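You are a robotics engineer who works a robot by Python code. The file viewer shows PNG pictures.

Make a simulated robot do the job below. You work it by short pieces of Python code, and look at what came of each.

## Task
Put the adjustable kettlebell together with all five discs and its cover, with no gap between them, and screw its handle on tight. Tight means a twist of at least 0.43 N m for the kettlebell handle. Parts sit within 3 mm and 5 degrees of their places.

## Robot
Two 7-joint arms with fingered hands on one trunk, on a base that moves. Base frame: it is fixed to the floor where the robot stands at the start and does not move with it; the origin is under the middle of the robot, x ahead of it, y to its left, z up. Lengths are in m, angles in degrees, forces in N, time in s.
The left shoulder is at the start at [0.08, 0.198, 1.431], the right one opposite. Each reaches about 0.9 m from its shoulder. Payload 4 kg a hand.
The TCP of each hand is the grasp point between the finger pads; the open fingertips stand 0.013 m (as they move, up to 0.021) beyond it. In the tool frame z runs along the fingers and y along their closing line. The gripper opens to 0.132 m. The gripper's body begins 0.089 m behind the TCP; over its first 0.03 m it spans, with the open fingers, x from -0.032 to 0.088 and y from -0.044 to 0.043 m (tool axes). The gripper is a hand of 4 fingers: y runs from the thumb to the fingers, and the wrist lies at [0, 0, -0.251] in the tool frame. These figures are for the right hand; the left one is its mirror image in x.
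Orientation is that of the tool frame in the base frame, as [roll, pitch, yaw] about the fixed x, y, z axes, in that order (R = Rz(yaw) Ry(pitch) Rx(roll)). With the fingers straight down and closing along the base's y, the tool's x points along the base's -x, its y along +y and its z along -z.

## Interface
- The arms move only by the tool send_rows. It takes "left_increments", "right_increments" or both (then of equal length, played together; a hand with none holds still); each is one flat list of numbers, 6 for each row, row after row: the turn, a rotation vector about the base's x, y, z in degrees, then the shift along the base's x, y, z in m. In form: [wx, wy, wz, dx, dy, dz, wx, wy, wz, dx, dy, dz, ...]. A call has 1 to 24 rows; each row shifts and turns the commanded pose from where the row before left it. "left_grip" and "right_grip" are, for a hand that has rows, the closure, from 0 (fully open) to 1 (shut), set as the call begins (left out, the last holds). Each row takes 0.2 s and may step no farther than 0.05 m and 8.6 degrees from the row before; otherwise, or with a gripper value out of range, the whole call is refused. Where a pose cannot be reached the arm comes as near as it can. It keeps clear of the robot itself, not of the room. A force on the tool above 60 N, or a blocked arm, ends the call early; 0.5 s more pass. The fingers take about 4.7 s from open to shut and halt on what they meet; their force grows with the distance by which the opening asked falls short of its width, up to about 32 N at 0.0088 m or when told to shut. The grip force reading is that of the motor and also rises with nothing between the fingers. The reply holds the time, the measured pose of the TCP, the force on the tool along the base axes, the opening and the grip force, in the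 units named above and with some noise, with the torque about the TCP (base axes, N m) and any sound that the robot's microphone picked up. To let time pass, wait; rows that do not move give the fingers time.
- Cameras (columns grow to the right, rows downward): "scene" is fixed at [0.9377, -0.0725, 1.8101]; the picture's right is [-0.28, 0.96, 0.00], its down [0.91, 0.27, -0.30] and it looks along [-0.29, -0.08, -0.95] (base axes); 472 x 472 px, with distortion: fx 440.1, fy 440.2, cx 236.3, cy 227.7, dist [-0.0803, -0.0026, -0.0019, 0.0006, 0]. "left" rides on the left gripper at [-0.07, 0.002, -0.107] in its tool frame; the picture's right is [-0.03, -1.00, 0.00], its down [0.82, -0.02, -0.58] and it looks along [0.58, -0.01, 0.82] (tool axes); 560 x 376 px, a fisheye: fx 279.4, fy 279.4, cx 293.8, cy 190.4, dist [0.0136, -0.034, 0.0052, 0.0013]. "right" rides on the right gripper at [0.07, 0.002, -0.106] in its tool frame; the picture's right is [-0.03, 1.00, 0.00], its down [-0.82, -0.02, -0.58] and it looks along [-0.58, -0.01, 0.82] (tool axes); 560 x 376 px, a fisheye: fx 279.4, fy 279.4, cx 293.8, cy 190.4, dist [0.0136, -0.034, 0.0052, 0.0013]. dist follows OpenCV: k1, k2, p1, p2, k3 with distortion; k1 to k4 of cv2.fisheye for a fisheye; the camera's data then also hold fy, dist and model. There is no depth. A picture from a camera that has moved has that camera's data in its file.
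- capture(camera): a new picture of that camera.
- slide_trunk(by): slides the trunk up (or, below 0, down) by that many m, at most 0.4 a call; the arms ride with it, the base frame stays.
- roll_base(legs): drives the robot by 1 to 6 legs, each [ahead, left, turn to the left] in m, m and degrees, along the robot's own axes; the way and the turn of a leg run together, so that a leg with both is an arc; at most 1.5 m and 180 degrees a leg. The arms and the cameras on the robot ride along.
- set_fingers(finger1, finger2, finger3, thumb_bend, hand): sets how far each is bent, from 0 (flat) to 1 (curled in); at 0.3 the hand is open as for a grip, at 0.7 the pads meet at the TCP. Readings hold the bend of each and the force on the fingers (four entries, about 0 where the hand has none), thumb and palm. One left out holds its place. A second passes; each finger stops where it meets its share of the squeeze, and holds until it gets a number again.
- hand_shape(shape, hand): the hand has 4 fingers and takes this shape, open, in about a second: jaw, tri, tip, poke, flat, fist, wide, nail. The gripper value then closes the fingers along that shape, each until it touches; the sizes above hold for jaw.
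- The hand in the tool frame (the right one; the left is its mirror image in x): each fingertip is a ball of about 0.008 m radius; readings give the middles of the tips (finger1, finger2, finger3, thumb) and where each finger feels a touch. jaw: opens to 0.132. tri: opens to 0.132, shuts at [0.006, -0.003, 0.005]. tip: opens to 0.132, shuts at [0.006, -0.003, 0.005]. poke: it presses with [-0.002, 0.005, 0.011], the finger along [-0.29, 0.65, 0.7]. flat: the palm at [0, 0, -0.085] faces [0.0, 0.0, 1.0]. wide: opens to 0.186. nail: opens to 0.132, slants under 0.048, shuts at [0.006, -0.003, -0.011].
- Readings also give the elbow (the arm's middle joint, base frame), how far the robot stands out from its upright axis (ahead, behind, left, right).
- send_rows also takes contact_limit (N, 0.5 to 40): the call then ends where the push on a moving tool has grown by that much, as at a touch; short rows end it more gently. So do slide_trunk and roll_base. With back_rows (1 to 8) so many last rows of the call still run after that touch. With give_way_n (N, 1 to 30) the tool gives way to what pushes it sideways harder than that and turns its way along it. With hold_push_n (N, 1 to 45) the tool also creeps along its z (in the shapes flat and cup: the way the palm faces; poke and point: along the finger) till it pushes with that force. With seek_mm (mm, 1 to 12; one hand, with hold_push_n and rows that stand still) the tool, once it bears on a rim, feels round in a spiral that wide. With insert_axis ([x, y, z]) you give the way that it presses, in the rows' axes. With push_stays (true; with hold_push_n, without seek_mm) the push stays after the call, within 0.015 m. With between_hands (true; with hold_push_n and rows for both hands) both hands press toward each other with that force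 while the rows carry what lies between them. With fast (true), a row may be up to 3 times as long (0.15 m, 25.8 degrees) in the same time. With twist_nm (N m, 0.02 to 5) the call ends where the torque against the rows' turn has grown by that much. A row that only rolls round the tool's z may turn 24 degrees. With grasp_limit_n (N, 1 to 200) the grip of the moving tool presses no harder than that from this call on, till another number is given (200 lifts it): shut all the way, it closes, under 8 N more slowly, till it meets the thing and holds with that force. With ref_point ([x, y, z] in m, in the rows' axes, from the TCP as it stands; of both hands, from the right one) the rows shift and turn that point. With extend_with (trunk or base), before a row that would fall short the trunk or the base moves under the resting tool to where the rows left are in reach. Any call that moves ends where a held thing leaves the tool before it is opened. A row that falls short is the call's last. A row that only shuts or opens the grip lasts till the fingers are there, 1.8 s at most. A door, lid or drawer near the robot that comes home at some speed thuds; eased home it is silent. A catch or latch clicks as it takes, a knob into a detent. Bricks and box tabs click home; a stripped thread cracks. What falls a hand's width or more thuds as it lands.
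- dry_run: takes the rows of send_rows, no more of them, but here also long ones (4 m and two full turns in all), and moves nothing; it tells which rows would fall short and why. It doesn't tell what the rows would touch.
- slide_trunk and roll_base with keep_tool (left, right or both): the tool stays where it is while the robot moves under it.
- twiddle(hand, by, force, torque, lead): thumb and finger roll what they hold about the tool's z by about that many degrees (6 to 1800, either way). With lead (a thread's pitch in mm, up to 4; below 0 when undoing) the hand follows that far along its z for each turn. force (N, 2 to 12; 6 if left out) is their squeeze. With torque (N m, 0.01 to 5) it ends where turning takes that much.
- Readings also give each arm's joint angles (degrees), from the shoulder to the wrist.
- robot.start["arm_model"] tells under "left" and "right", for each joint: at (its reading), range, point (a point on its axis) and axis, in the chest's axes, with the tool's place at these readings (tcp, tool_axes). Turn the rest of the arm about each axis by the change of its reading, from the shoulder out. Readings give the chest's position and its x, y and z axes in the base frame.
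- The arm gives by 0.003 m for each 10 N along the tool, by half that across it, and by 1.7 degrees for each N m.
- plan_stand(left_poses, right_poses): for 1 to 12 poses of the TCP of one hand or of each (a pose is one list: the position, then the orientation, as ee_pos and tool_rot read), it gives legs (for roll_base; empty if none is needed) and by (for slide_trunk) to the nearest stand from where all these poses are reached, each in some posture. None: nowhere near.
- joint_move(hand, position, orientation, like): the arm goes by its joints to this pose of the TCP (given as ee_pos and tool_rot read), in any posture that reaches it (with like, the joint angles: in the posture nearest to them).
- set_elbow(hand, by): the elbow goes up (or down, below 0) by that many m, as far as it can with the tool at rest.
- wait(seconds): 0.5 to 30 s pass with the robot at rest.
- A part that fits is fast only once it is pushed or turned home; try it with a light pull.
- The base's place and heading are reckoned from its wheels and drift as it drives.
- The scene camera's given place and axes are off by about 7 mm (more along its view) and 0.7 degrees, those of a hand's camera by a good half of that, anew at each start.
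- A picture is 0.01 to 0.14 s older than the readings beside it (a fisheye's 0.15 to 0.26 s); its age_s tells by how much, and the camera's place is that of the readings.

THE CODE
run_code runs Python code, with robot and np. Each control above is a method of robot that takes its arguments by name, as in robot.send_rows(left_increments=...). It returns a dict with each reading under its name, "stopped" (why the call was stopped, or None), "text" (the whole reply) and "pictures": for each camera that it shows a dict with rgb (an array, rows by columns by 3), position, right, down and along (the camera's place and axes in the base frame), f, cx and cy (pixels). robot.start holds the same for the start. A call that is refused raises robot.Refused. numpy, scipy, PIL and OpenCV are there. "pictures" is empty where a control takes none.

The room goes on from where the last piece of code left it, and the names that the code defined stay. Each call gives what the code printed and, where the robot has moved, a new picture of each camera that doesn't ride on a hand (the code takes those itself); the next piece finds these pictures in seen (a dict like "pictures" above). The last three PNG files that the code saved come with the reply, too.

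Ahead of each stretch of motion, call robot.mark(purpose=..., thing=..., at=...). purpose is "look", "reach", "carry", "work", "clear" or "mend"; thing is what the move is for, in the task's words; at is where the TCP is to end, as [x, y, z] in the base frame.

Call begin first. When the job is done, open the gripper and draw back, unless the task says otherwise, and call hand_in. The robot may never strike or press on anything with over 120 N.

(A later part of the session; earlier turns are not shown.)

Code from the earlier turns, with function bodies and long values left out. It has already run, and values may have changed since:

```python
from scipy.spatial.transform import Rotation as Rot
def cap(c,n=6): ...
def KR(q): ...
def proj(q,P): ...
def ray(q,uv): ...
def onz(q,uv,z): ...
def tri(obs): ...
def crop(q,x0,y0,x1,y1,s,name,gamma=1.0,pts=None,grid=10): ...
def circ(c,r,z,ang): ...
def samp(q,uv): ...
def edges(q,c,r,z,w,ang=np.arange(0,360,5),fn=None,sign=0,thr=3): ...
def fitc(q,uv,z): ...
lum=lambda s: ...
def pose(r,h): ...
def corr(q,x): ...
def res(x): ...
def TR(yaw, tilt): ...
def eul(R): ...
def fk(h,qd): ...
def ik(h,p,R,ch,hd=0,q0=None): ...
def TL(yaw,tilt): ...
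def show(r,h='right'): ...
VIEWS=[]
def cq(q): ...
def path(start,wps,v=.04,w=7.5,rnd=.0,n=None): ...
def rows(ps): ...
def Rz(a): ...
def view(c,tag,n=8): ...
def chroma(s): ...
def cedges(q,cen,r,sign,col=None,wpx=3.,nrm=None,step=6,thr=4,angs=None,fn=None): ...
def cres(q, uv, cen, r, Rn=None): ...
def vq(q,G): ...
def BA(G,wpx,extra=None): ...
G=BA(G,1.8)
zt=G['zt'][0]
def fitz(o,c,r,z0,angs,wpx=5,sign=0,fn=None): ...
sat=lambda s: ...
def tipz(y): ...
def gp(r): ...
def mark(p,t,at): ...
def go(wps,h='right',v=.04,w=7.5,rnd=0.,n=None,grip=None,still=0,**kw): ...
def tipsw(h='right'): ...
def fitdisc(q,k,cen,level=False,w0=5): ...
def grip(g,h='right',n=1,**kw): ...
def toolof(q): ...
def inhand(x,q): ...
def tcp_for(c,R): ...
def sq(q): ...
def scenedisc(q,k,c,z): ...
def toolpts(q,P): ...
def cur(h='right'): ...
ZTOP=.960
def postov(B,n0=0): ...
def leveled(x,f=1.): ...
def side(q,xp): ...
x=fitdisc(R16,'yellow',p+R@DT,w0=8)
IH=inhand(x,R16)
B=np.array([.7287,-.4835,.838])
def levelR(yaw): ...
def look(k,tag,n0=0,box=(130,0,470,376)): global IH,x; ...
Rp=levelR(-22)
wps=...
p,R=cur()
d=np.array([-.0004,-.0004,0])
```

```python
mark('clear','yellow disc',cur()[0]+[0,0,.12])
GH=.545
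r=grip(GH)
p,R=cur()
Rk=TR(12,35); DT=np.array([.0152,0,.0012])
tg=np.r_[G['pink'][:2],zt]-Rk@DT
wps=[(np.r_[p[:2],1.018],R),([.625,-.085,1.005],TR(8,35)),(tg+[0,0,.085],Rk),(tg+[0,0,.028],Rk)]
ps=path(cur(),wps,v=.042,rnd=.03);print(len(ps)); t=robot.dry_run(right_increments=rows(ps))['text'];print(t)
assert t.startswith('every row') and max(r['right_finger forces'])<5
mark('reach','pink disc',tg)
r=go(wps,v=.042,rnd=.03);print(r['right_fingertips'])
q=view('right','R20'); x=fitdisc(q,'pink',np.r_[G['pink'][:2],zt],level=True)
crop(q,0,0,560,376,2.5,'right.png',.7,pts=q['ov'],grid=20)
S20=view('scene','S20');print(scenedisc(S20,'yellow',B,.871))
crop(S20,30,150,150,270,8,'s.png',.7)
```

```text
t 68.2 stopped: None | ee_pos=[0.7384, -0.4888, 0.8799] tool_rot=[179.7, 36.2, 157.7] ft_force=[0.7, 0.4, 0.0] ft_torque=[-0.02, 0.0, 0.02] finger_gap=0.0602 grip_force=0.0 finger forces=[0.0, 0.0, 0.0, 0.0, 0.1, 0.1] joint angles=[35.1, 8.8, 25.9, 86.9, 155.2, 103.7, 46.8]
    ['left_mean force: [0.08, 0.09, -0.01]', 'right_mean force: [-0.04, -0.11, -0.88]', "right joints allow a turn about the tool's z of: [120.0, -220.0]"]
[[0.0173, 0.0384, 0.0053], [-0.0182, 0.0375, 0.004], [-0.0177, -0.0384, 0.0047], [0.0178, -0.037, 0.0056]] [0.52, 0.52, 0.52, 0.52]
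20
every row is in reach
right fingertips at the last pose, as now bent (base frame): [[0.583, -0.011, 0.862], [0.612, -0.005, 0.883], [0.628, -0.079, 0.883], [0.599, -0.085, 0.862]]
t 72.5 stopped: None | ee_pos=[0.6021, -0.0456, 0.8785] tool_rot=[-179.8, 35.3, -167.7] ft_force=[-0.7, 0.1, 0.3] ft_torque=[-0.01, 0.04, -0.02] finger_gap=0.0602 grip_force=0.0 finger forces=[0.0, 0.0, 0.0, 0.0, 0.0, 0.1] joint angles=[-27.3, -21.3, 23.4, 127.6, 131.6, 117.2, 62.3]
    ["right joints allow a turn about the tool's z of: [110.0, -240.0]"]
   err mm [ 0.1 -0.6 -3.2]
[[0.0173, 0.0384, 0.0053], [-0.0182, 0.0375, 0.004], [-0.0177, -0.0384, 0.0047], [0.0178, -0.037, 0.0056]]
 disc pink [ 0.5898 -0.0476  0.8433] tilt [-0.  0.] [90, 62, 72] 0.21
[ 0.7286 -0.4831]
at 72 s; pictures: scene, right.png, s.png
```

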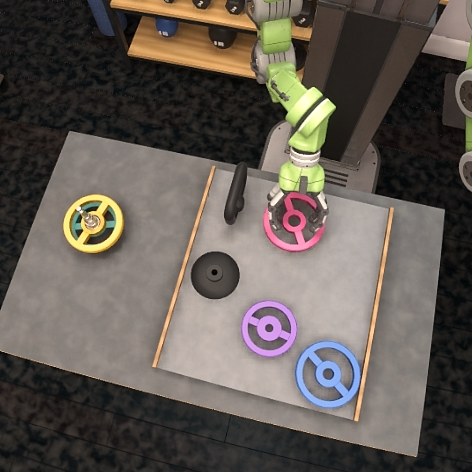

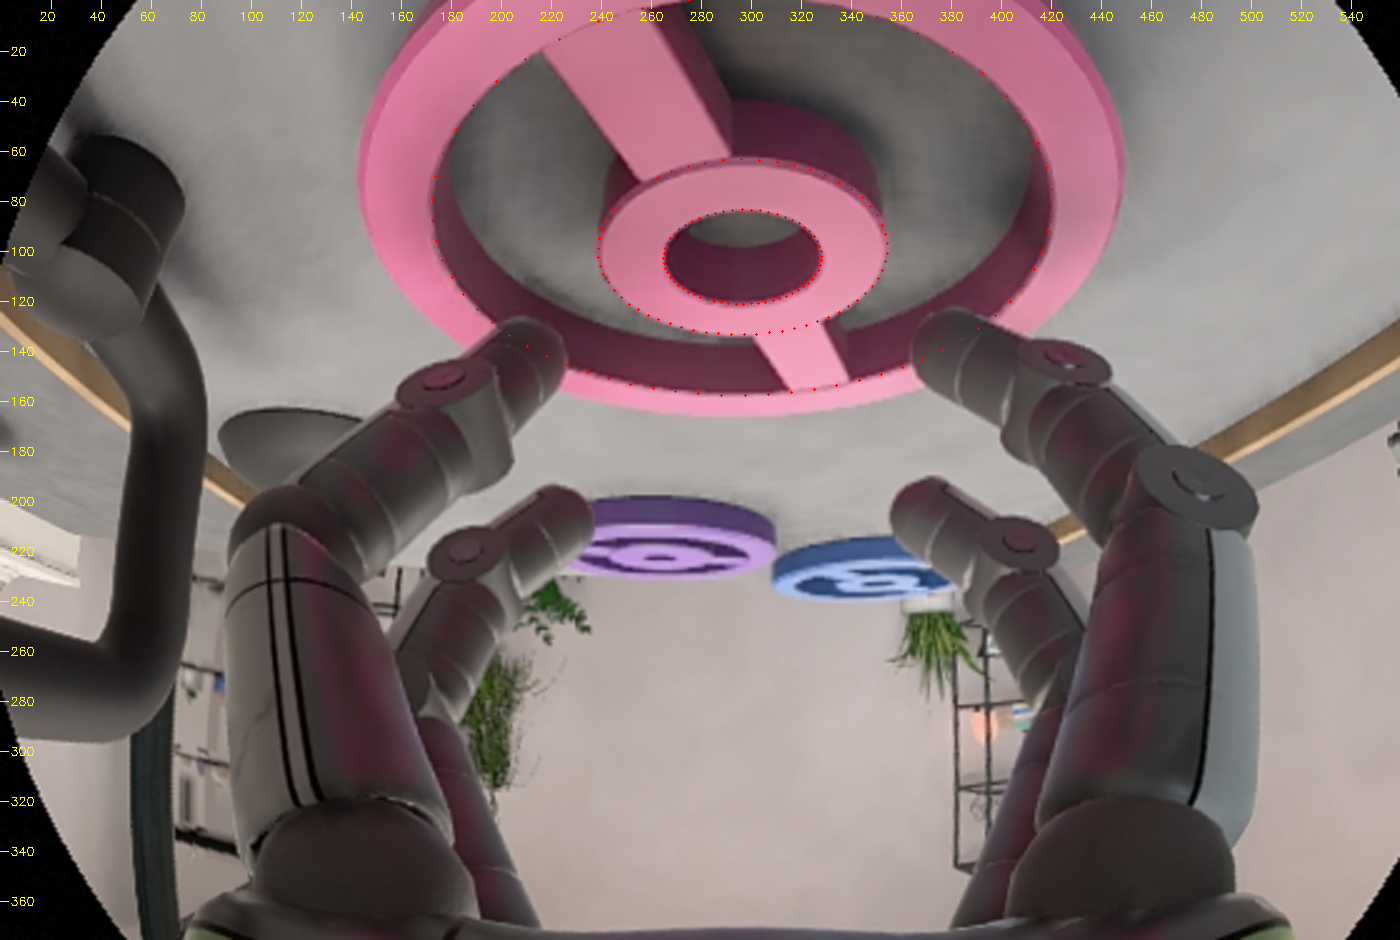

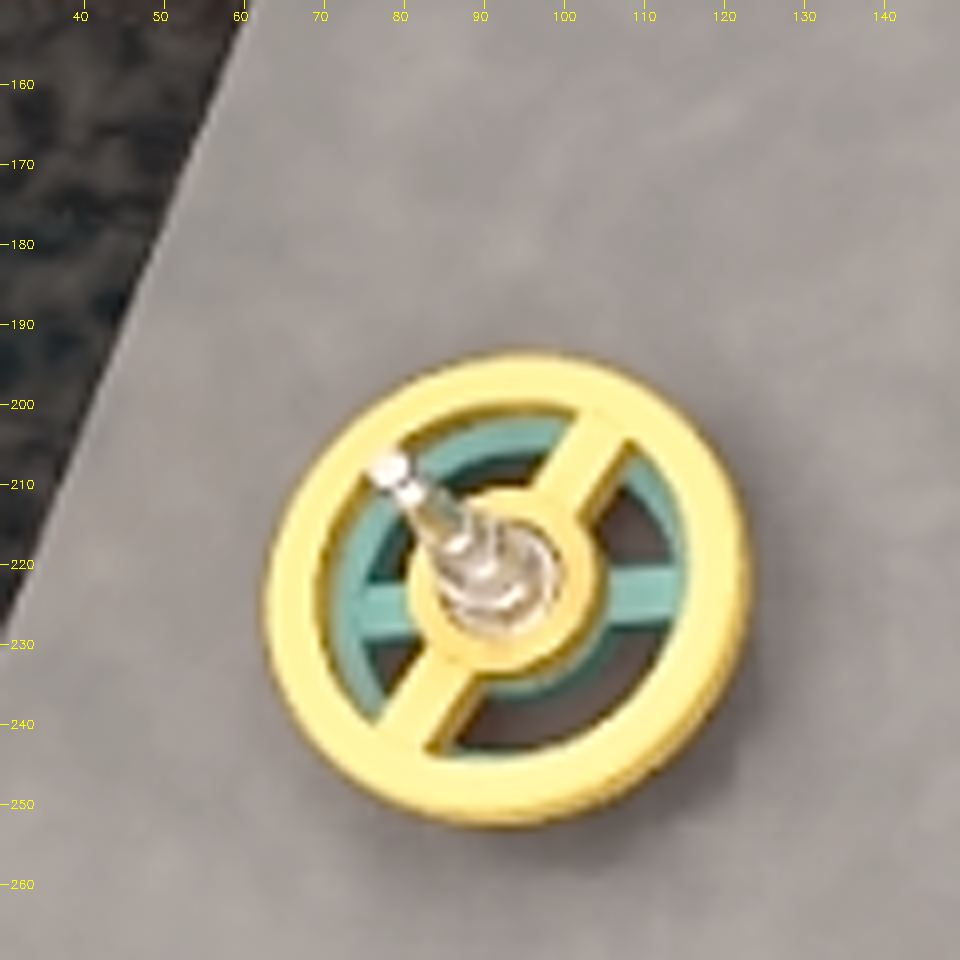

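```python
def take(k,R,tag):
    global x,IH
    tg=x[:3]-R@DT
    r=go([(tg,R)],v=.008,contact_limit=6)
    q=view('right','Ra'+tag,4); x=fitdisc(q,k,x[:3]); ih=inhand(x,q); print(ih)
    e=R@(ih[0]-DT); print('offset',e*1000)
    crop(q,80,0,520,260,3,'right.png',.7,pts=q['ov'],grid=20)
    assert np.abs(e).max()<.003
    r=grip(1,n=2)
    q=view('right','R'+tag); x=fitdisc(q,k,x[:3],w0=7); IH=inhand(x,q);print(IH)
    crop(q,80,0,520,260,3,'right.png',.7,pts=q['ov'],grid=20)
take('pink',Rk,'21')
```

```text
t 74.0 stopped: None | ee_pos=[0.6016, -0.0443, 0.855] tool_rot=[-180.0, 35.5, -167.9] ft_force=[-0.7, 0.1, 5.0] ft_torque=[0.15, 0.14, 0.0] finger_gap=0.0597 grip_force=0.1 finger forces=[4.5, 0.0, 0.0, 0.0, 0.0, 0.0] joint angles=[-27.2, -21.7, 19.6, 127.0, 135.6, 110.2, 66.8]
    ['right_touch: [[0.0237, 0.0392, 0.0146], -, -, -]', "right joints allow a turn about the tool's z of: [100.0, -250.0]"]
   err mm [0.3 0.9 2. ]
 disc pink [ 0.5889 -0.0471  0.8447] tilt [ 0.17 -0.01] [90, 54, 70] 0.33
(array([0.0154, 0.0005, 0.0022]), array([-0.5782, -0.0015, -0.8159]))
offset [ 0.2705  0.5787 -0.8976]
t 77.0 stopped: None | ee_pos=[0.6031, -0.0443, 0.8527] tool_rot=[179.7, 35.5, -168.1] ft_force=[0.1, 0.4, 2.0] ft_torque=[0.21, 0.05, -0.01] finger_gap=0.0315 grip_force=32.2 finger forces=[33.0, 0.0, 0.0, 0.0, 29.2, 0.1] joint angles=[-26.9, -21.7, 19.4, 127.1, 136.2, 109.8, 67.0]
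    ['left_mean force: [-0.04, 0.01, -0.11]', 'right_mean force: [-0.31, 0.56, 4.86]', 'right_touch: [[0.0188, 0.0284, 0.0058], -, -, [0.0177, -0.0246, 0.0041]]', "right joints allow a turn about the tool's z of: [100.0, -250.0]"]
[[0.0188, 0.0327, 0.0035], [-0.0173, 0.0038, 0.0033], [-0.0185, -0.0051, 0.0029], [0.0174, -0.03, 0.0038]] [0.56, 0.72, 0.72, 0.56]
 disc pink [ 0.5889 -0.0461  0.8452] tilt [-0.01  0.59] [90, 47, 66] 0.31
(array([ 0.0157,  0.0007, -0.0001]), array([-0.5866,  0.0045, -0.8098]))
at 77 s; pictures: scene, right.png
```

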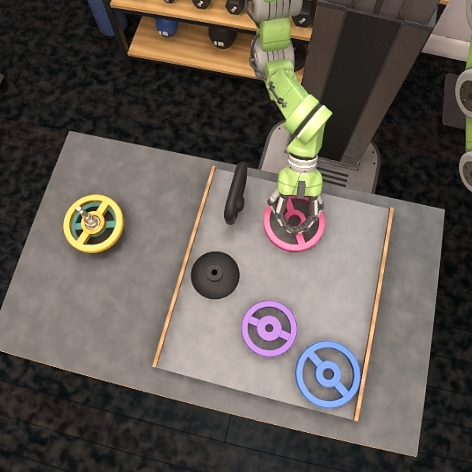

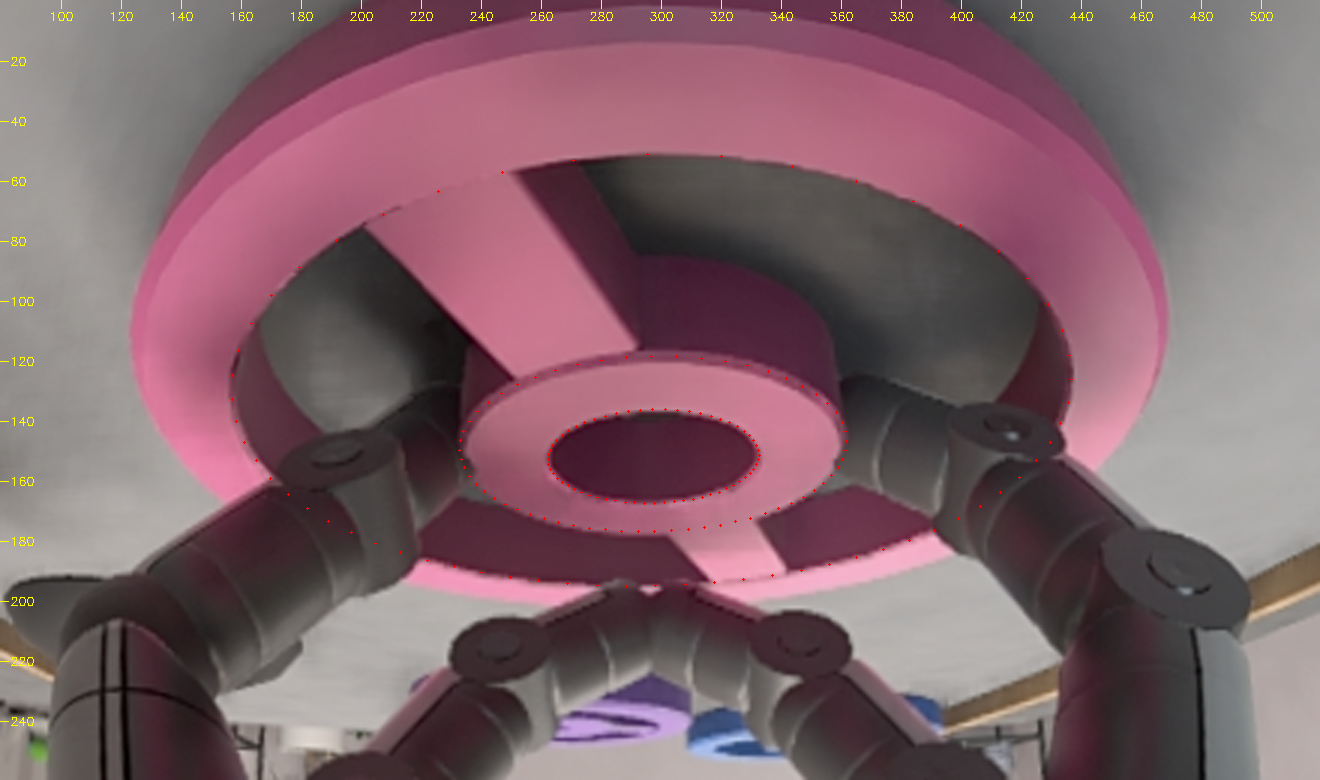

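```python
ZTOP=.9625;B[2]=.839
mark('carry','pink disc',B+[.011,-.005,.056])
R=cur()[1]; Rp=levelR(-22)
wps=[(tcp_for([.592,-.046,.885],R),R),(tcp_for([.65,-.062,1.0],levelR(8)),levelR(8)),(tcp_for([.70,-.18,1.008],levelR(-2)),levelR(-2)),(tcp_for([.726,-.44,1.005],levelR(-20)),levelR(-20)),(tcp_for([*B[:2],.994],Rp),Rp)]
ps=path(cur(),wps,v=.033,rnd=.025);print(len(ps)); t=robot.dry_run(right_increments=rows(ps))['text'];print(t)
assert t.startswith('every row')
r=go(wps,v=.033,rnd=.025)
q=look('pink','22',2)
```

```text
22
every row is in reach
right fingertips at the last pose, as now bent (base frame): [[0.742, -0.456, 0.986], [0.758, -0.492, 1.008], [0.754, -0.501, 1.008], [0.718, -0.513, 0.986]]
t 82.2 stopped: None | ee_pos=[0.7411, -0.4912, 0.9999] tool_rot=[-180.0, 35.9, 158.2] ft_force=[0.1, -0.3, -8.7] ft_torque=[-0.05, -0.1, 0.02] finger_gap=0.0314 grip_force=31.9 finger forces=[29.4, 0.0, 0.1, 0.0, 29.4, 0.0] joint angles=[35.2, 17.0, 34.4, 86.5, 141.8, 128.6, 35.0]
    ['right_touch: [[0.018, 0.0266, 0.0035], -, -, [0.0186, -0.025, 0.0038]]', "right joints allow a turn about the tool's z of: [140.0, -210.0]"]
   err mm [ 0.9 -2.3 -3.2]
 disc pink [ 0.7299 -0.4851  0.9907] tilt [-0.57 -0.1 ] [89, 58, 57] 0.29
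(array([0.016 , 0.0008, 0.0001]), array([-0.5807,  0.01  , -0.8141]))
scene [ 0.7318 -0.485 ]
at 82 s; pictures: scene, right.png, s.png
```

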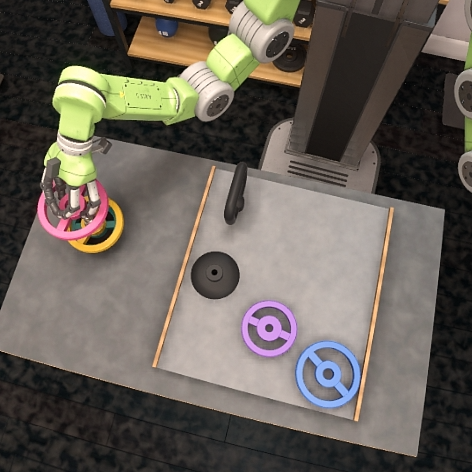

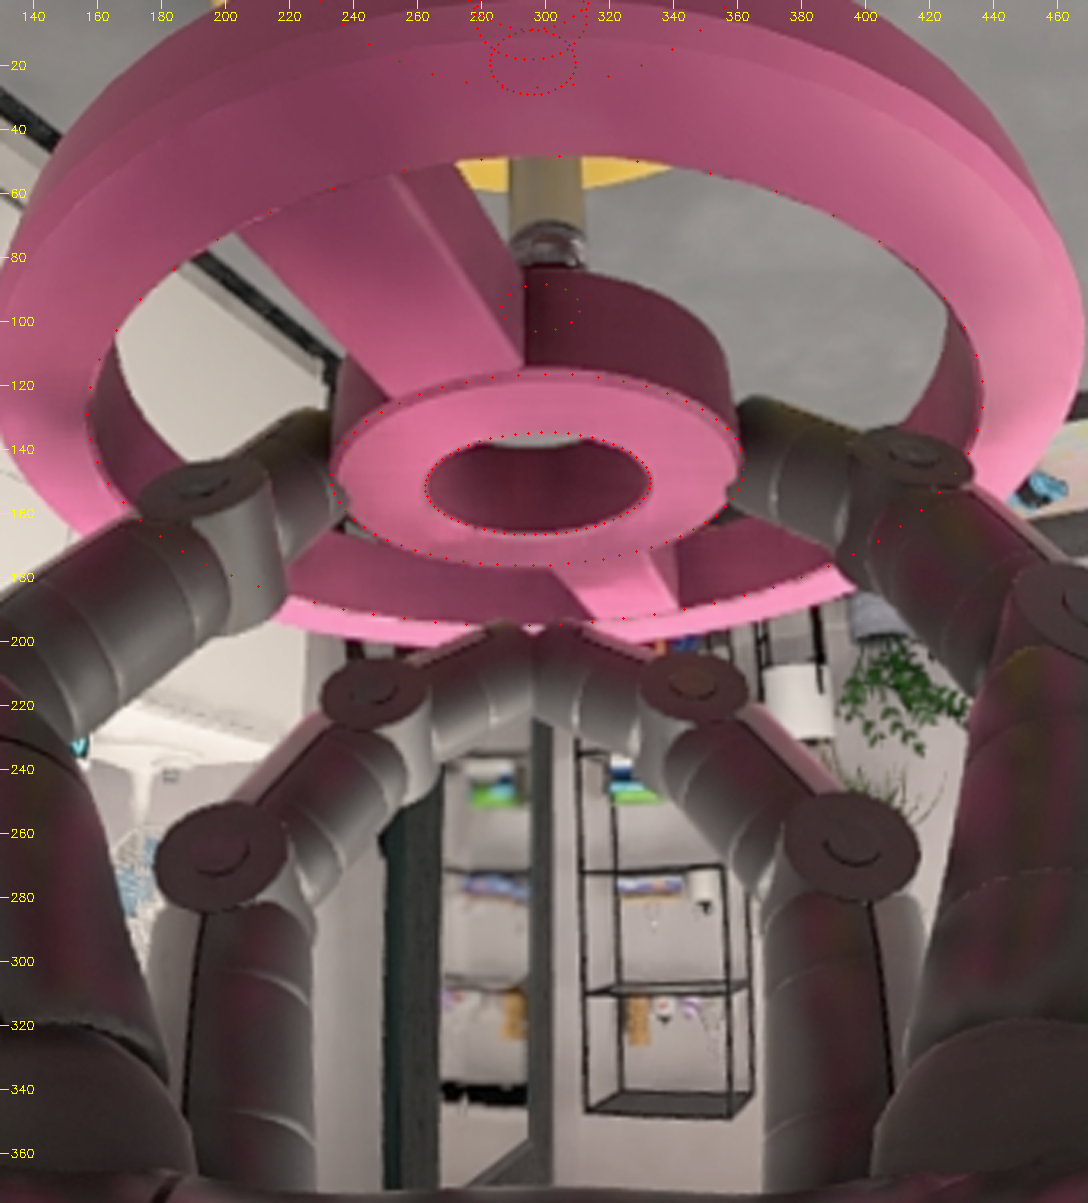

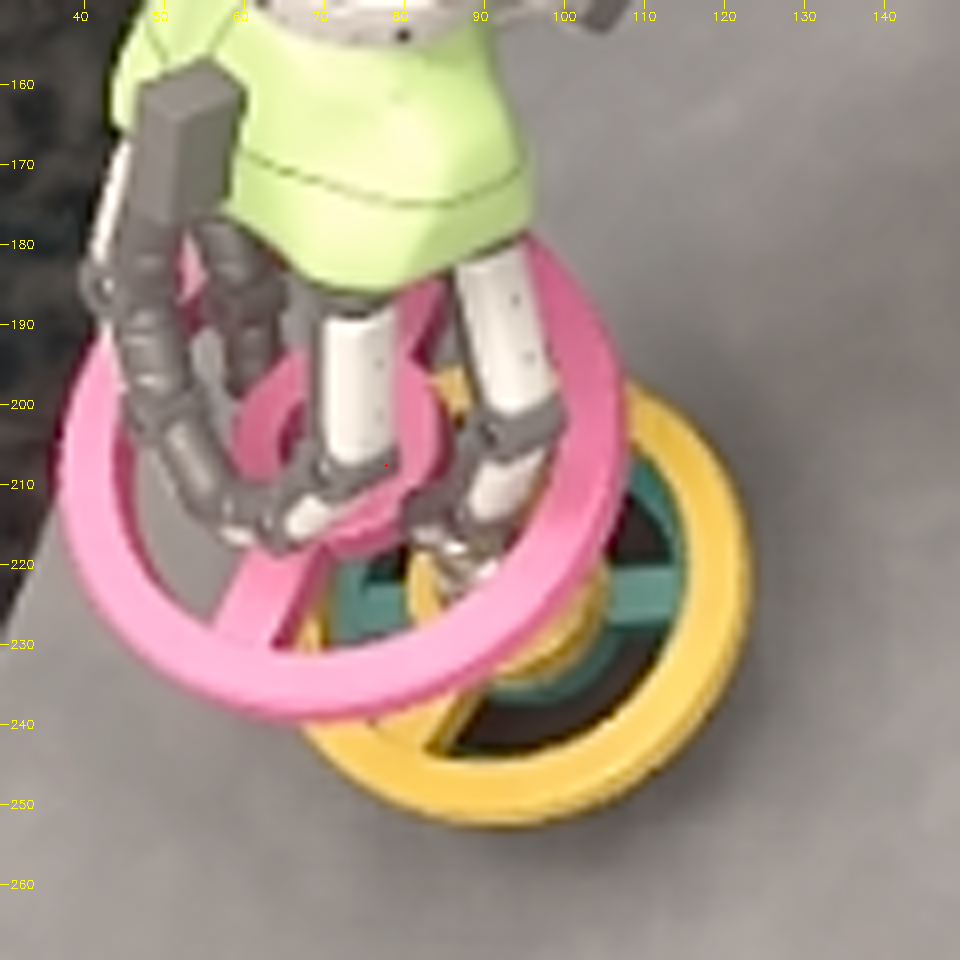

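```python
BS=np.array([.7296,-.4825]);BH=np.array([.7286,-.4831])
def seat(k,tag,zs,lim,n0):
    q=look(k,tag+'a',n0); sc=scenedisc(VIEWS[-1],k,x,x[2])
    d=np.r_[.6*(BS-sc)+.4*(BH-x[:2]),0]; print('d',d*1000); assert np.abs(d).max()<.0025
    p,R=cur()
    r=go([(p+d+[0,0,-.005],R),(p+d+[0,0,zs-.005-x[2]],R)],v=.005,contact_limit=lim)
    return look(k,tag+'b',n0)
p,R=cur()
r=go([(p+[-.002,.0012,-.015],R),(p+[-.002,.0008,.914-x[2]],R)],v=.02)
q=seat('pink','23',.887,13,3)
```

```text
t 83.8 stopped: None | ee_pos=[0.7409, -0.4888, 0.9231] tool_rot=[-180.0, 35.9, 158.2] ft_force=[0.6, 0.0, -8.4] ft_torque=[-0.04, -0.1, -0.01] finger_gap=0.0314 grip_force=32.7 finger forces=[29.7, 0.1, 0.0, 0.0, 29.6, 0.0] joint angles=[35.2, 12.5, 26.8, 89.1, 150.2, 113.9, 42.2]
    ['right_touch: [[0.0191, 0.0274, 0.0043], -, -, [0.0176, -0.0252, 0.0034]]', "right joints allow a turn about the tool's z of: [130.0, -220.0]"]
   err mm [ 1.3  1.  -0.4]
 disc pink [ 0.7282 -0.4847  0.9143] tilt [-0.53 -0.13] [76, 49, 62] 0.29
(array([0.0159, 0.0008, 0.0002]), array([-0.5798,  0.009 , -0.8147]))
scene [ 0.7295 -0.484 ]
d [0.1809 1.5146 0.    ]
t 86.1 stopped: None | ee_pos=[0.7406, -0.4871, 0.8964] tool_rot=[180.0, 36.0, 158.0] ft_force=[3.0, -0.4, 2.5] ft_torque=[0.11, -0.06, -0.02] finger_gap=0.0314 grip_force=32.3 finger forces=[29.8, 0.0, 0.0, 0.0, 30.0, 0.0] joint angles=[35.1, 11.0, 24.1, 89.2, 153.2, 108.0, 44.8]
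    ['right_touch: [[0.0181, 0.0266, 0.0043], -, -, [0.0178, -0.0247, 0.0042]]', "right joints allow a turn about the tool's z of: [120.0, -220.0]"]
   err mm [0.6 1.6 4.9]
 disc pink [ 0.7278 -0.4823  0.8875] tilt [0.11 0.28] [59, 56, 60] 0.31
(array([0.0151, 0.0008, 0.0002]), array([-0.592 ,  0.0011, -0.806 ]))
scene [ 0.728  -0.4818]
at 86 s; pictures: scene, right.png, s.png
```

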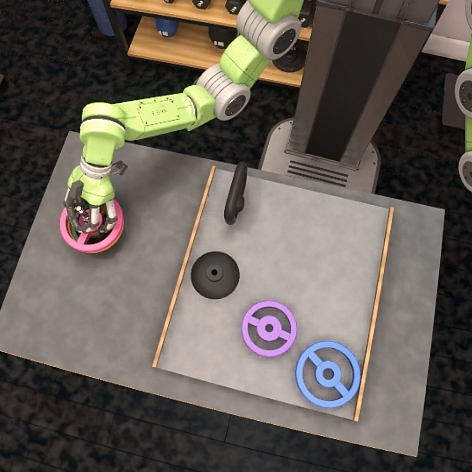

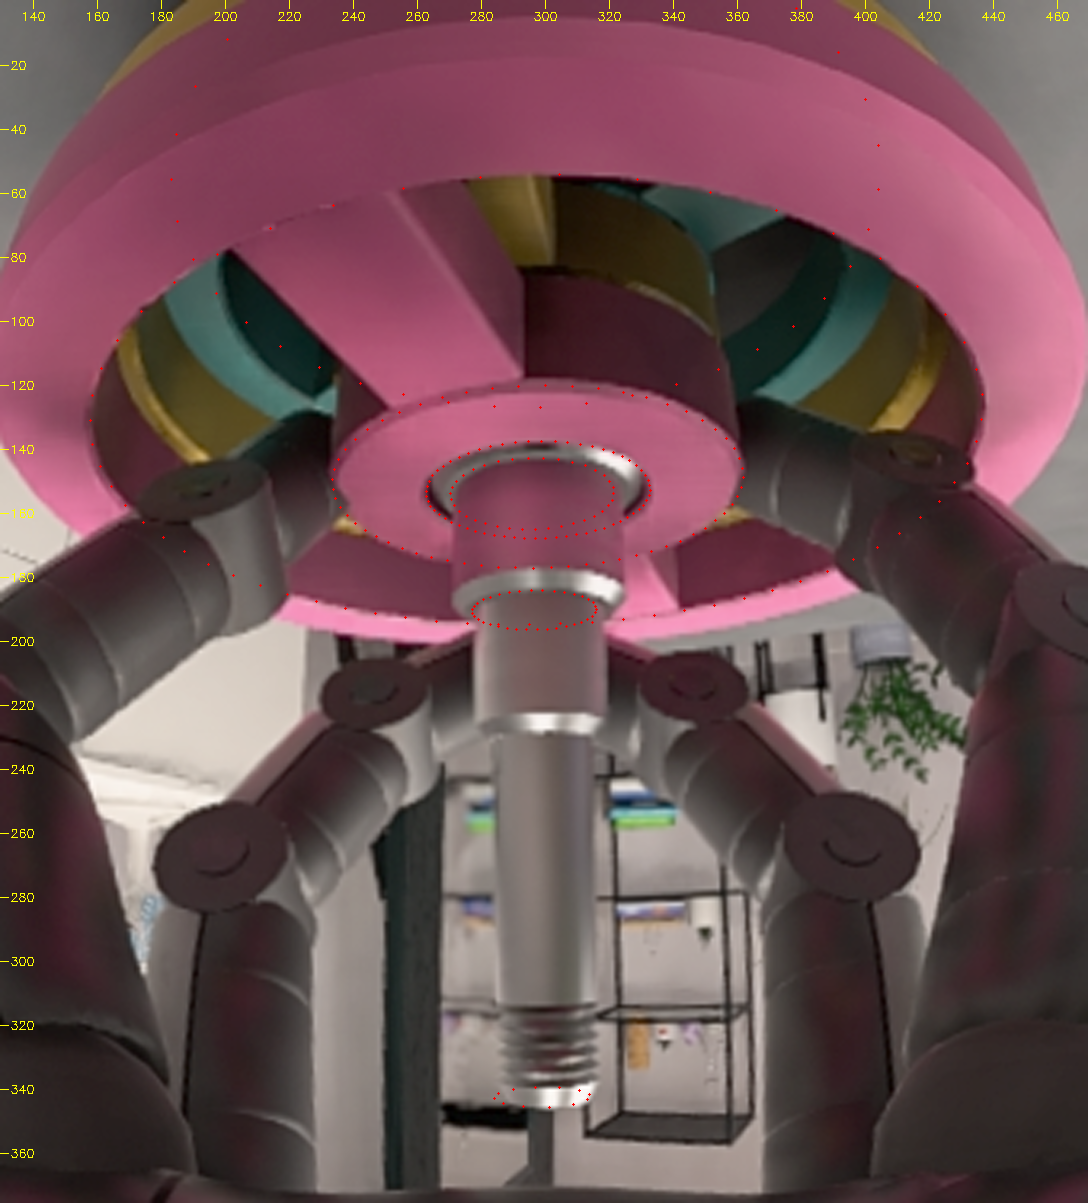

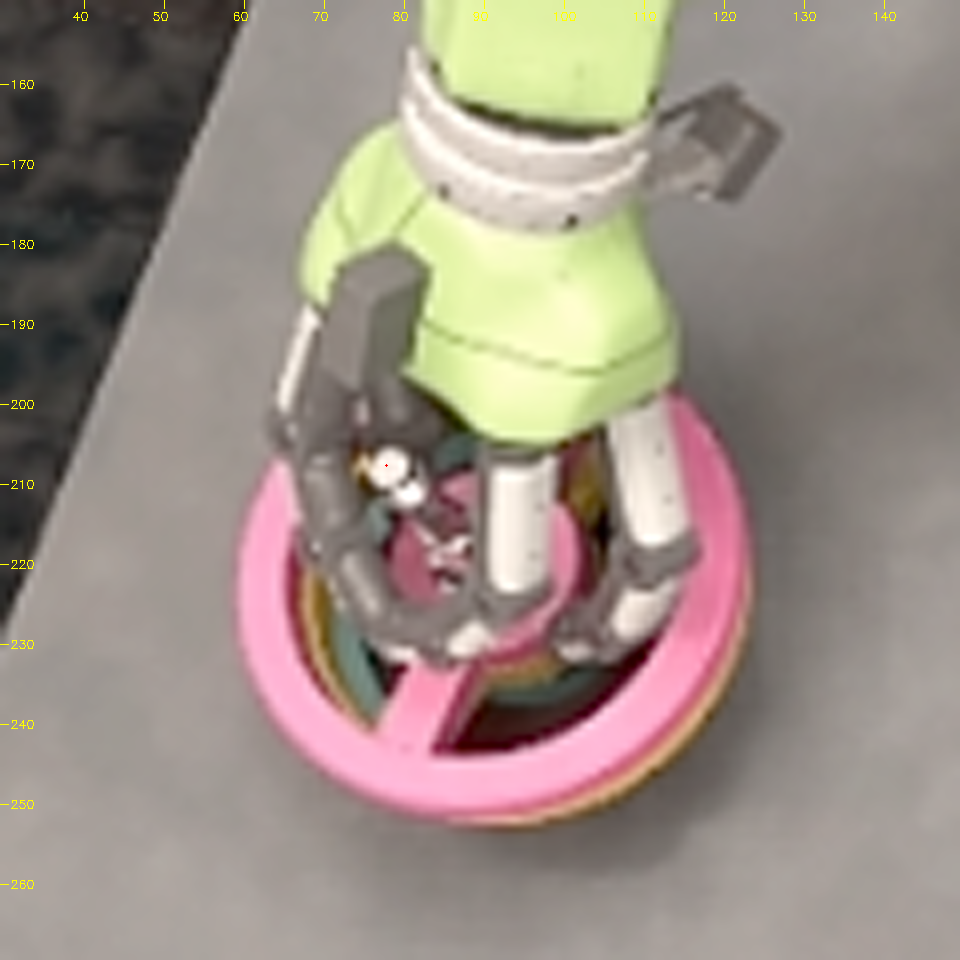

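```python
mark('clear','pink disc',cur()[0]+[0,0,.12])
r=grip(GH)
p,R=cur()
Rb=TR(22,35); DT=np.array([.0156,0,.0018])
tg=np.r_[G['blue'][:2],zt]-Rb@DT
wps=[(np.r_[p[:2],1.02],R),([.80,-.25,1.0],TR(-4,35)),(tg+[-.004,-.012,.07],Rb),(tg+[0,0,.028],Rb)]
ps=path(cur(),wps,v=.042,rnd=.03);print(len(ps)); t=robot.dry_run(right_increments=rows(ps+[(tg,Rb)]))['text'];print(t)
assert t.startswith('every row') and max(r['right_finger forces'])<5
mark('reach','blue disc',tg)
r=go(wps,v=.042,rnd=.03);print(r['right_fingertips'],r['chest position'])
q=view('right','R24'); x=fitdisc(q,'blue',np.r_[G['blue'][:2],zt],level=True)
crop(q,0,0,560,376,2.5,'right.png',.7,pts=q['ov'],grid=20)
S24=view('scene','S24');print(scenedisc(S24,'pink',B,.887))
crop(S24,30,150,150,270,8,'s.png',.7)
```

```text
t 89.5 stopped: None | ee_pos=[0.7397, -0.4873, 0.8959] tool_rot=[-179.8, 35.9, 158.4] ft_force=[0.3, -0.1, 0.4] ft_torque=[-0.03, 0.02, 0.01] finger_gap=0.0623 grip_force=0.2 finger forces=[0.0, 0.0, 0.0, 0.0, 0.0, 0.0] joint angles=[35.0, 11.2, 24.2, 89.0, 152.8, 108.2, 44.6]
    ['left_mean force: [-0.12, 0.09, -0.01]', 'right_mean force: [0.02, -0.25, -0.5]', "right joints allow a turn about the tool's z of: [120.0, -220.0]"]
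[[0.0177, 0.0421, 0.0055], [-0.0178, 0.038, 0.0047], [-0.0177, -0.0375, 0.0046], [0.0185, -0.0377, 0.0053]] [0.49, 0.52, 0.52, 0.51]
22
every row is in reach
right fingertips at the last pose, as now bent (base frame): [[0.882, 0.143, 0.835], [0.911, 0.149, 0.855], [0.939, 0.079, 0.855], [0.911, 0.068, 0.835]]
t 94.8 stopped: None | ee_pos=[0.9085, 0.1068, 0.8777] tool_rot=[179.9, 35.0, -158.4] ft_force=[-0.1, -0.2, 0.2] ft_torque=[-0.01, 0.0, 0.0] finger_gap=0.0608 grip_force=0.0 finger forces=[0.1, 0.0, 0.0, 0.0, 0.0, 0.0] joint angles=[-24.2, 44.7, 6.7, 53.3, 154.9, 82.3, 69.2]
    ["right joints allow a turn about the tool's z of: [100.0, -240.0]"]
   err mm [-0.8 -0.9 -4.7]
[[0.0183, 0.038, 0.0043], [-0.0178, 0.038, 0.0047], [-0.0177, -0.0375, 0.0046], [0.0185, -0.0377, 0.0053]] [0.1691, 0.0141, 1.2385]
 disc blue [0.8977 0.1013 0.8454] tilt [0.   0.01] [90, 69, 77] 0.31
[ 0.7285 -0.4826]
at 95 s; pictures: scene, right.png, s.png
```

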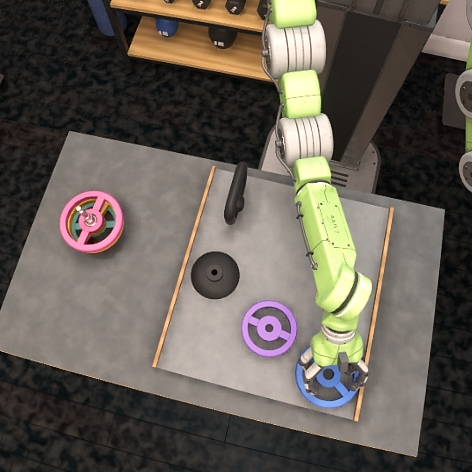

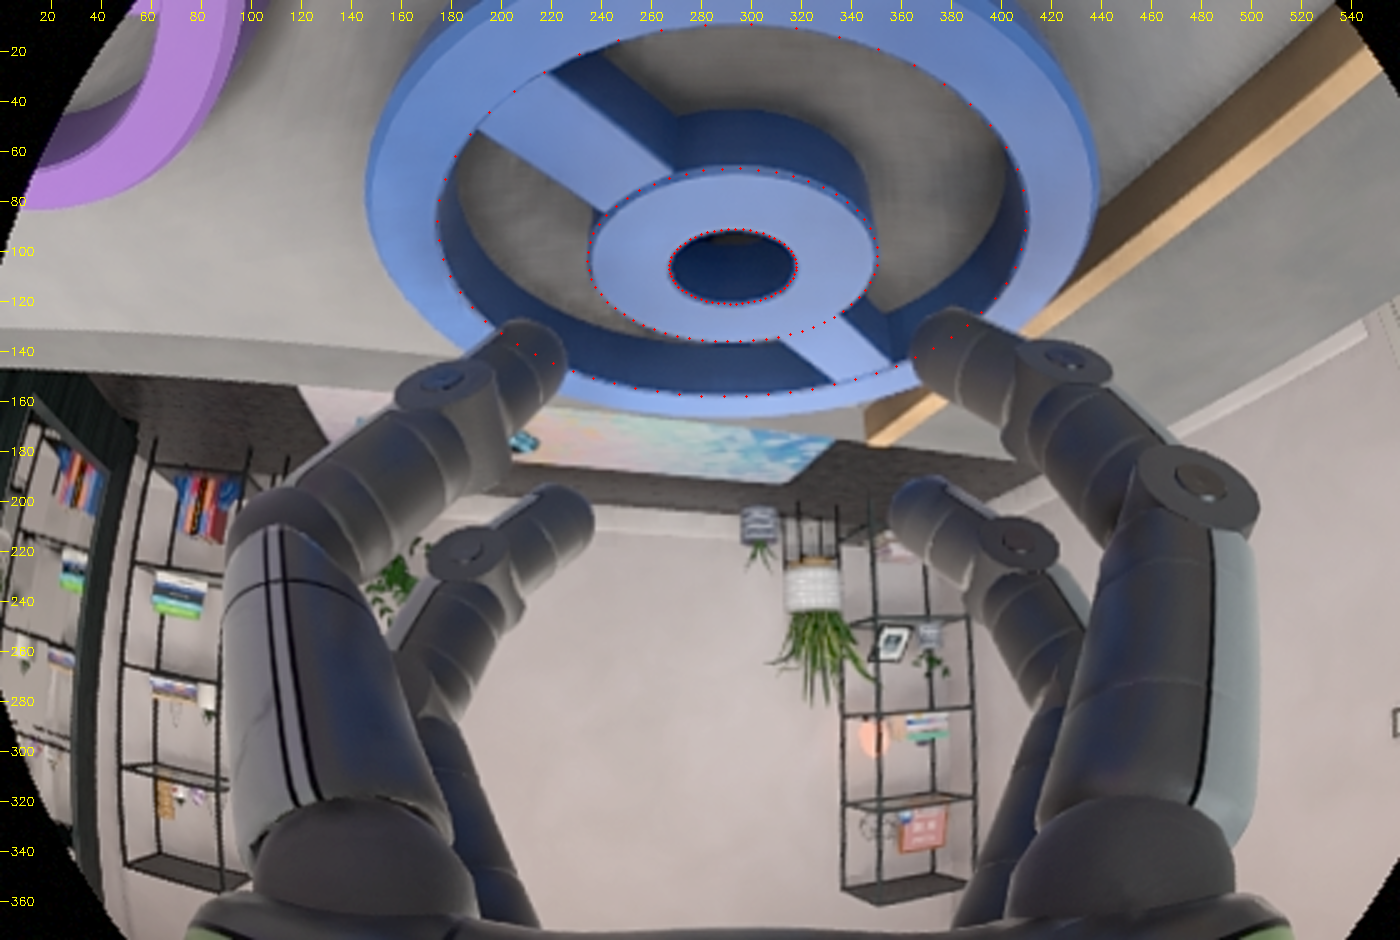

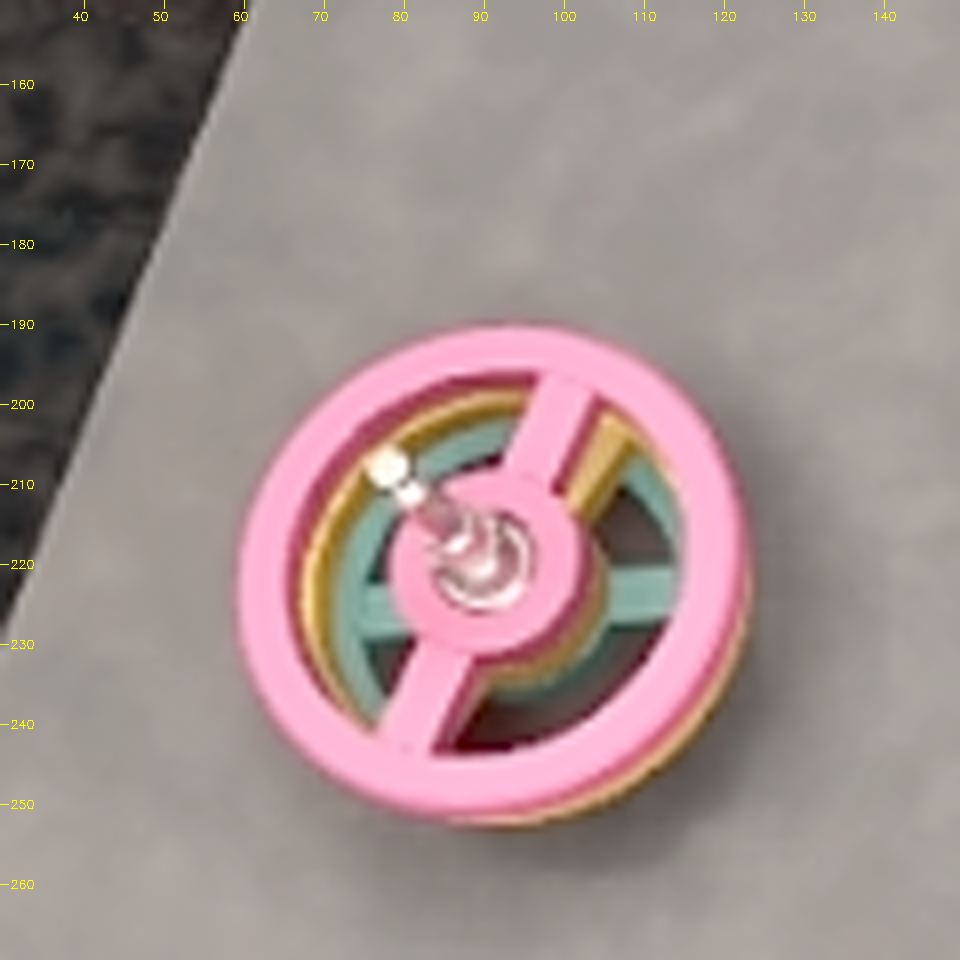

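```python
take('blue',Rb,'25')
```

```text
t 96.3 stopped: None | ee_pos=[0.9096, 0.1065, 0.8539] tool_rot=[179.9, 35.0, -158.4] ft_force=[-0.2, 0.3, 0.1] ft_torque=[-0.04, -0.01, -0.03] finger_gap=0.06 grip_force=0.0 finger forces=[0.4, 0.1, 0.1, 0.0, 0.1, 0.1] joint angles=[-24.1, 45.0, 4.6, 51.3, 156.7, 77.6, 70.9]
    ['right_touch: [[0.023, 0.0386, 0.0137], -, -, -]', "right joints allow a turn about the tool's z of: [100.0, -240.0]"]
   err mm [ 1.   0.8 -1.9]
 disc blue [0.8967 0.1044 0.8436] tilt [0.04 0.18] [90, 64, 73] 0.34
(array([0.0158, 0.0019, 0.0014]), array([-0.5756,  0.0014, -0.8177]))
offset [-1.0304  1.5825  0.1838]
t 99.4 stopped: None | ee_pos=[0.9099, 0.1063, 0.8534] tool_rot=[179.7, 34.9, -158.9] ft_force=[-0.1, 0.0, -0.5] ft_torque=[0.07, 0.02, -0.09] finger_gap=0.0314 grip_force=31.8 finger forces=[24.4, 0.1, 0.0, 0.1, 23.0, 0.1] joint angles=[-24.1, 45.1, 4.5, 51.1, 156.7, 77.5, 71.0]
    ['left_mean force: [0.02, 0.05, 0.06]', 'right_mean force: [0.03, 0.38, 0.86]', 'right_touch: [[0.0194, 0.0293, 0.0053], -, -, [0.0185, -0.0255, 0.0054]]', "right joints allow a turn about the tool's z of: [100.0, -240.0]"]
[[0.0178, 0.0333, 0.0052], [-0.0183, 0.0033, 0.0028], [-0.0182, -0.0052, 0.0044], [0.0178, -0.028, 0.004]] [0.55, 0.72, 0.72, 0.56]
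 disc blue [0.8975 0.1018 0.8458] tilt [-0.13  0.55] [90, 58, 66] 0.31
(array([0.0153, 0.0013, 0.0007]), array([-0.5802,  0.0037, -0.8144]))
at 99 s; pictures: scene, right.png
```

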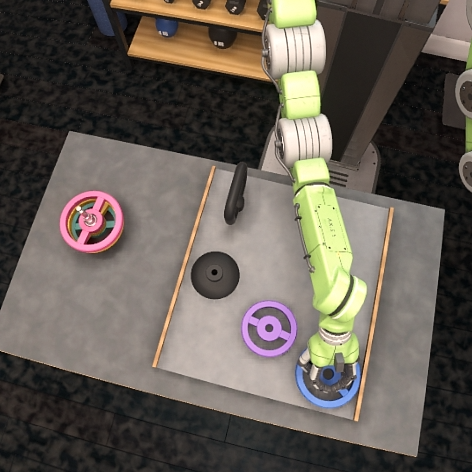

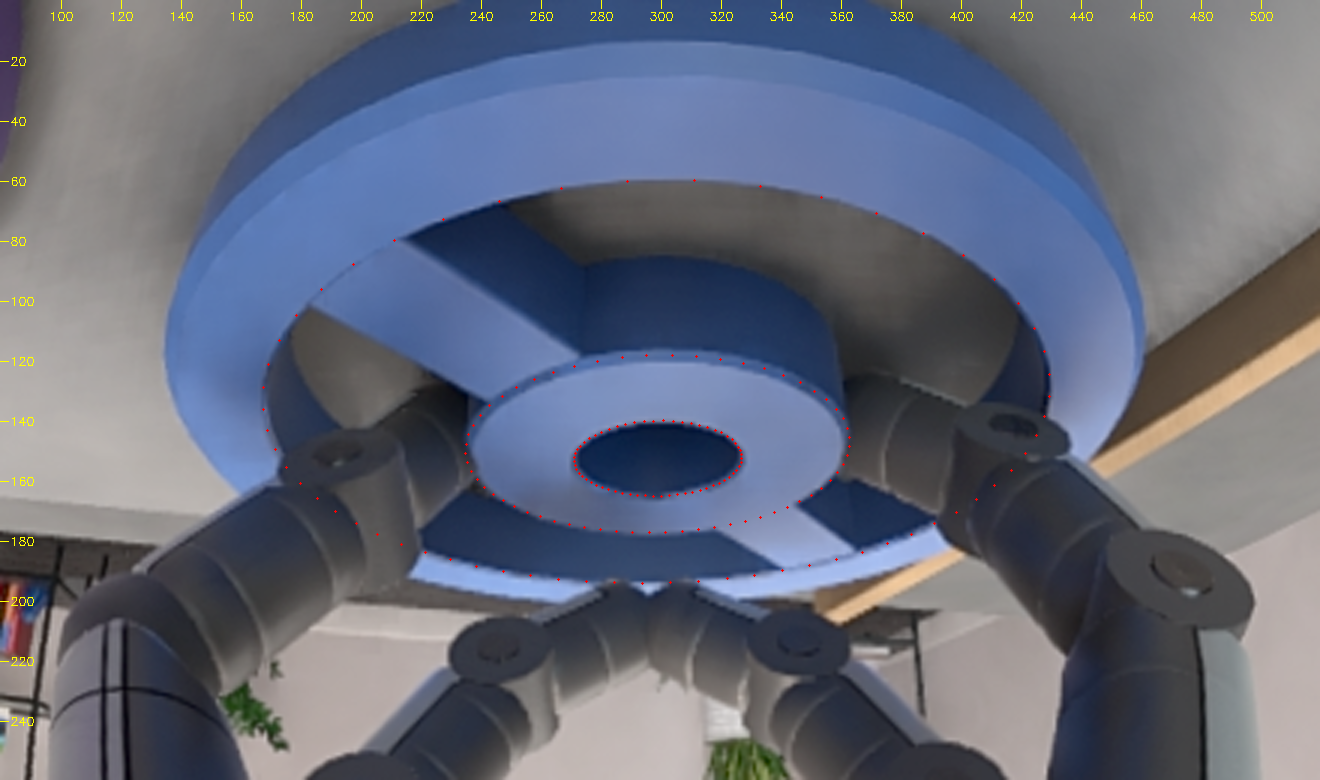

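```python
mark('carry','blue disc',B+[.011,-.005,.072])
R=cur()[1]; Rp=levelR(-22); BS=np.array([.7292,-.4824])
wps=[(tcp_for([.896,.098,.88],R),R),(tcp_for([.85,-.05,.998],levelR(12)),levelR(12)),(tcp_for([.74,-.44,1.005],levelR(-20)),levelR(-20)),(tcp_for([*BH,.993],Rp),Rp)]
ps=path(cur(),wps,v=.034,rnd=.025);print(len(ps)); t=robot.dry_run(right_increments=rows(ps))['text'];print(t)
assert t.startswith('every row')
r=go(wps,v=.034,rnd=.025)
q=look('blue','26',3)
```

```text
24
every row is in reach
right fingertips at the last pose, as now bent (base frame): [[0.74, -0.452, 0.987], [0.756, -0.49, 1.009], [0.753, -0.498, 1.009], [0.717, -0.51, 0.988]]
t 105.3 stopped: None | ee_pos=[0.74, -0.4873, 1.0021] tool_rot=[-179.3, 35.5, 158.5] ft_force=[-0.6, -0.3, -8.0] ft_torque=[-0.05, -0.09, -0.02] finger_gap=0.0311 grip_force=32.4 finger forces=[27.9, 0.0, 0.1, 0.0, 27.8, 0.1] joint angles=[34.7, 16.3, 36.2, 86.1, 140.2, 130.0, 34.0]
    ['right_touch: [[0.0194, 0.0283, 0.0047], -, -, [0.0175, -0.0255, 0.0055]]', "right joints allow a turn about the tool's z of: [140.0, -210.0]"]
   err mm [ 0.7  1.6 -0.3]
 disc blue [ 0.7281 -0.4818  0.9933] tilt [-0.13  1.42] [90, 56, 61] 0.38
(array([0.0158, 0.0015, 0.0008]), array([-0.5972,  0.0021, -0.8021]))
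scene [ 0.7305 -0.4815]
at 105 s; pictures: scene, right.png, s.png
```

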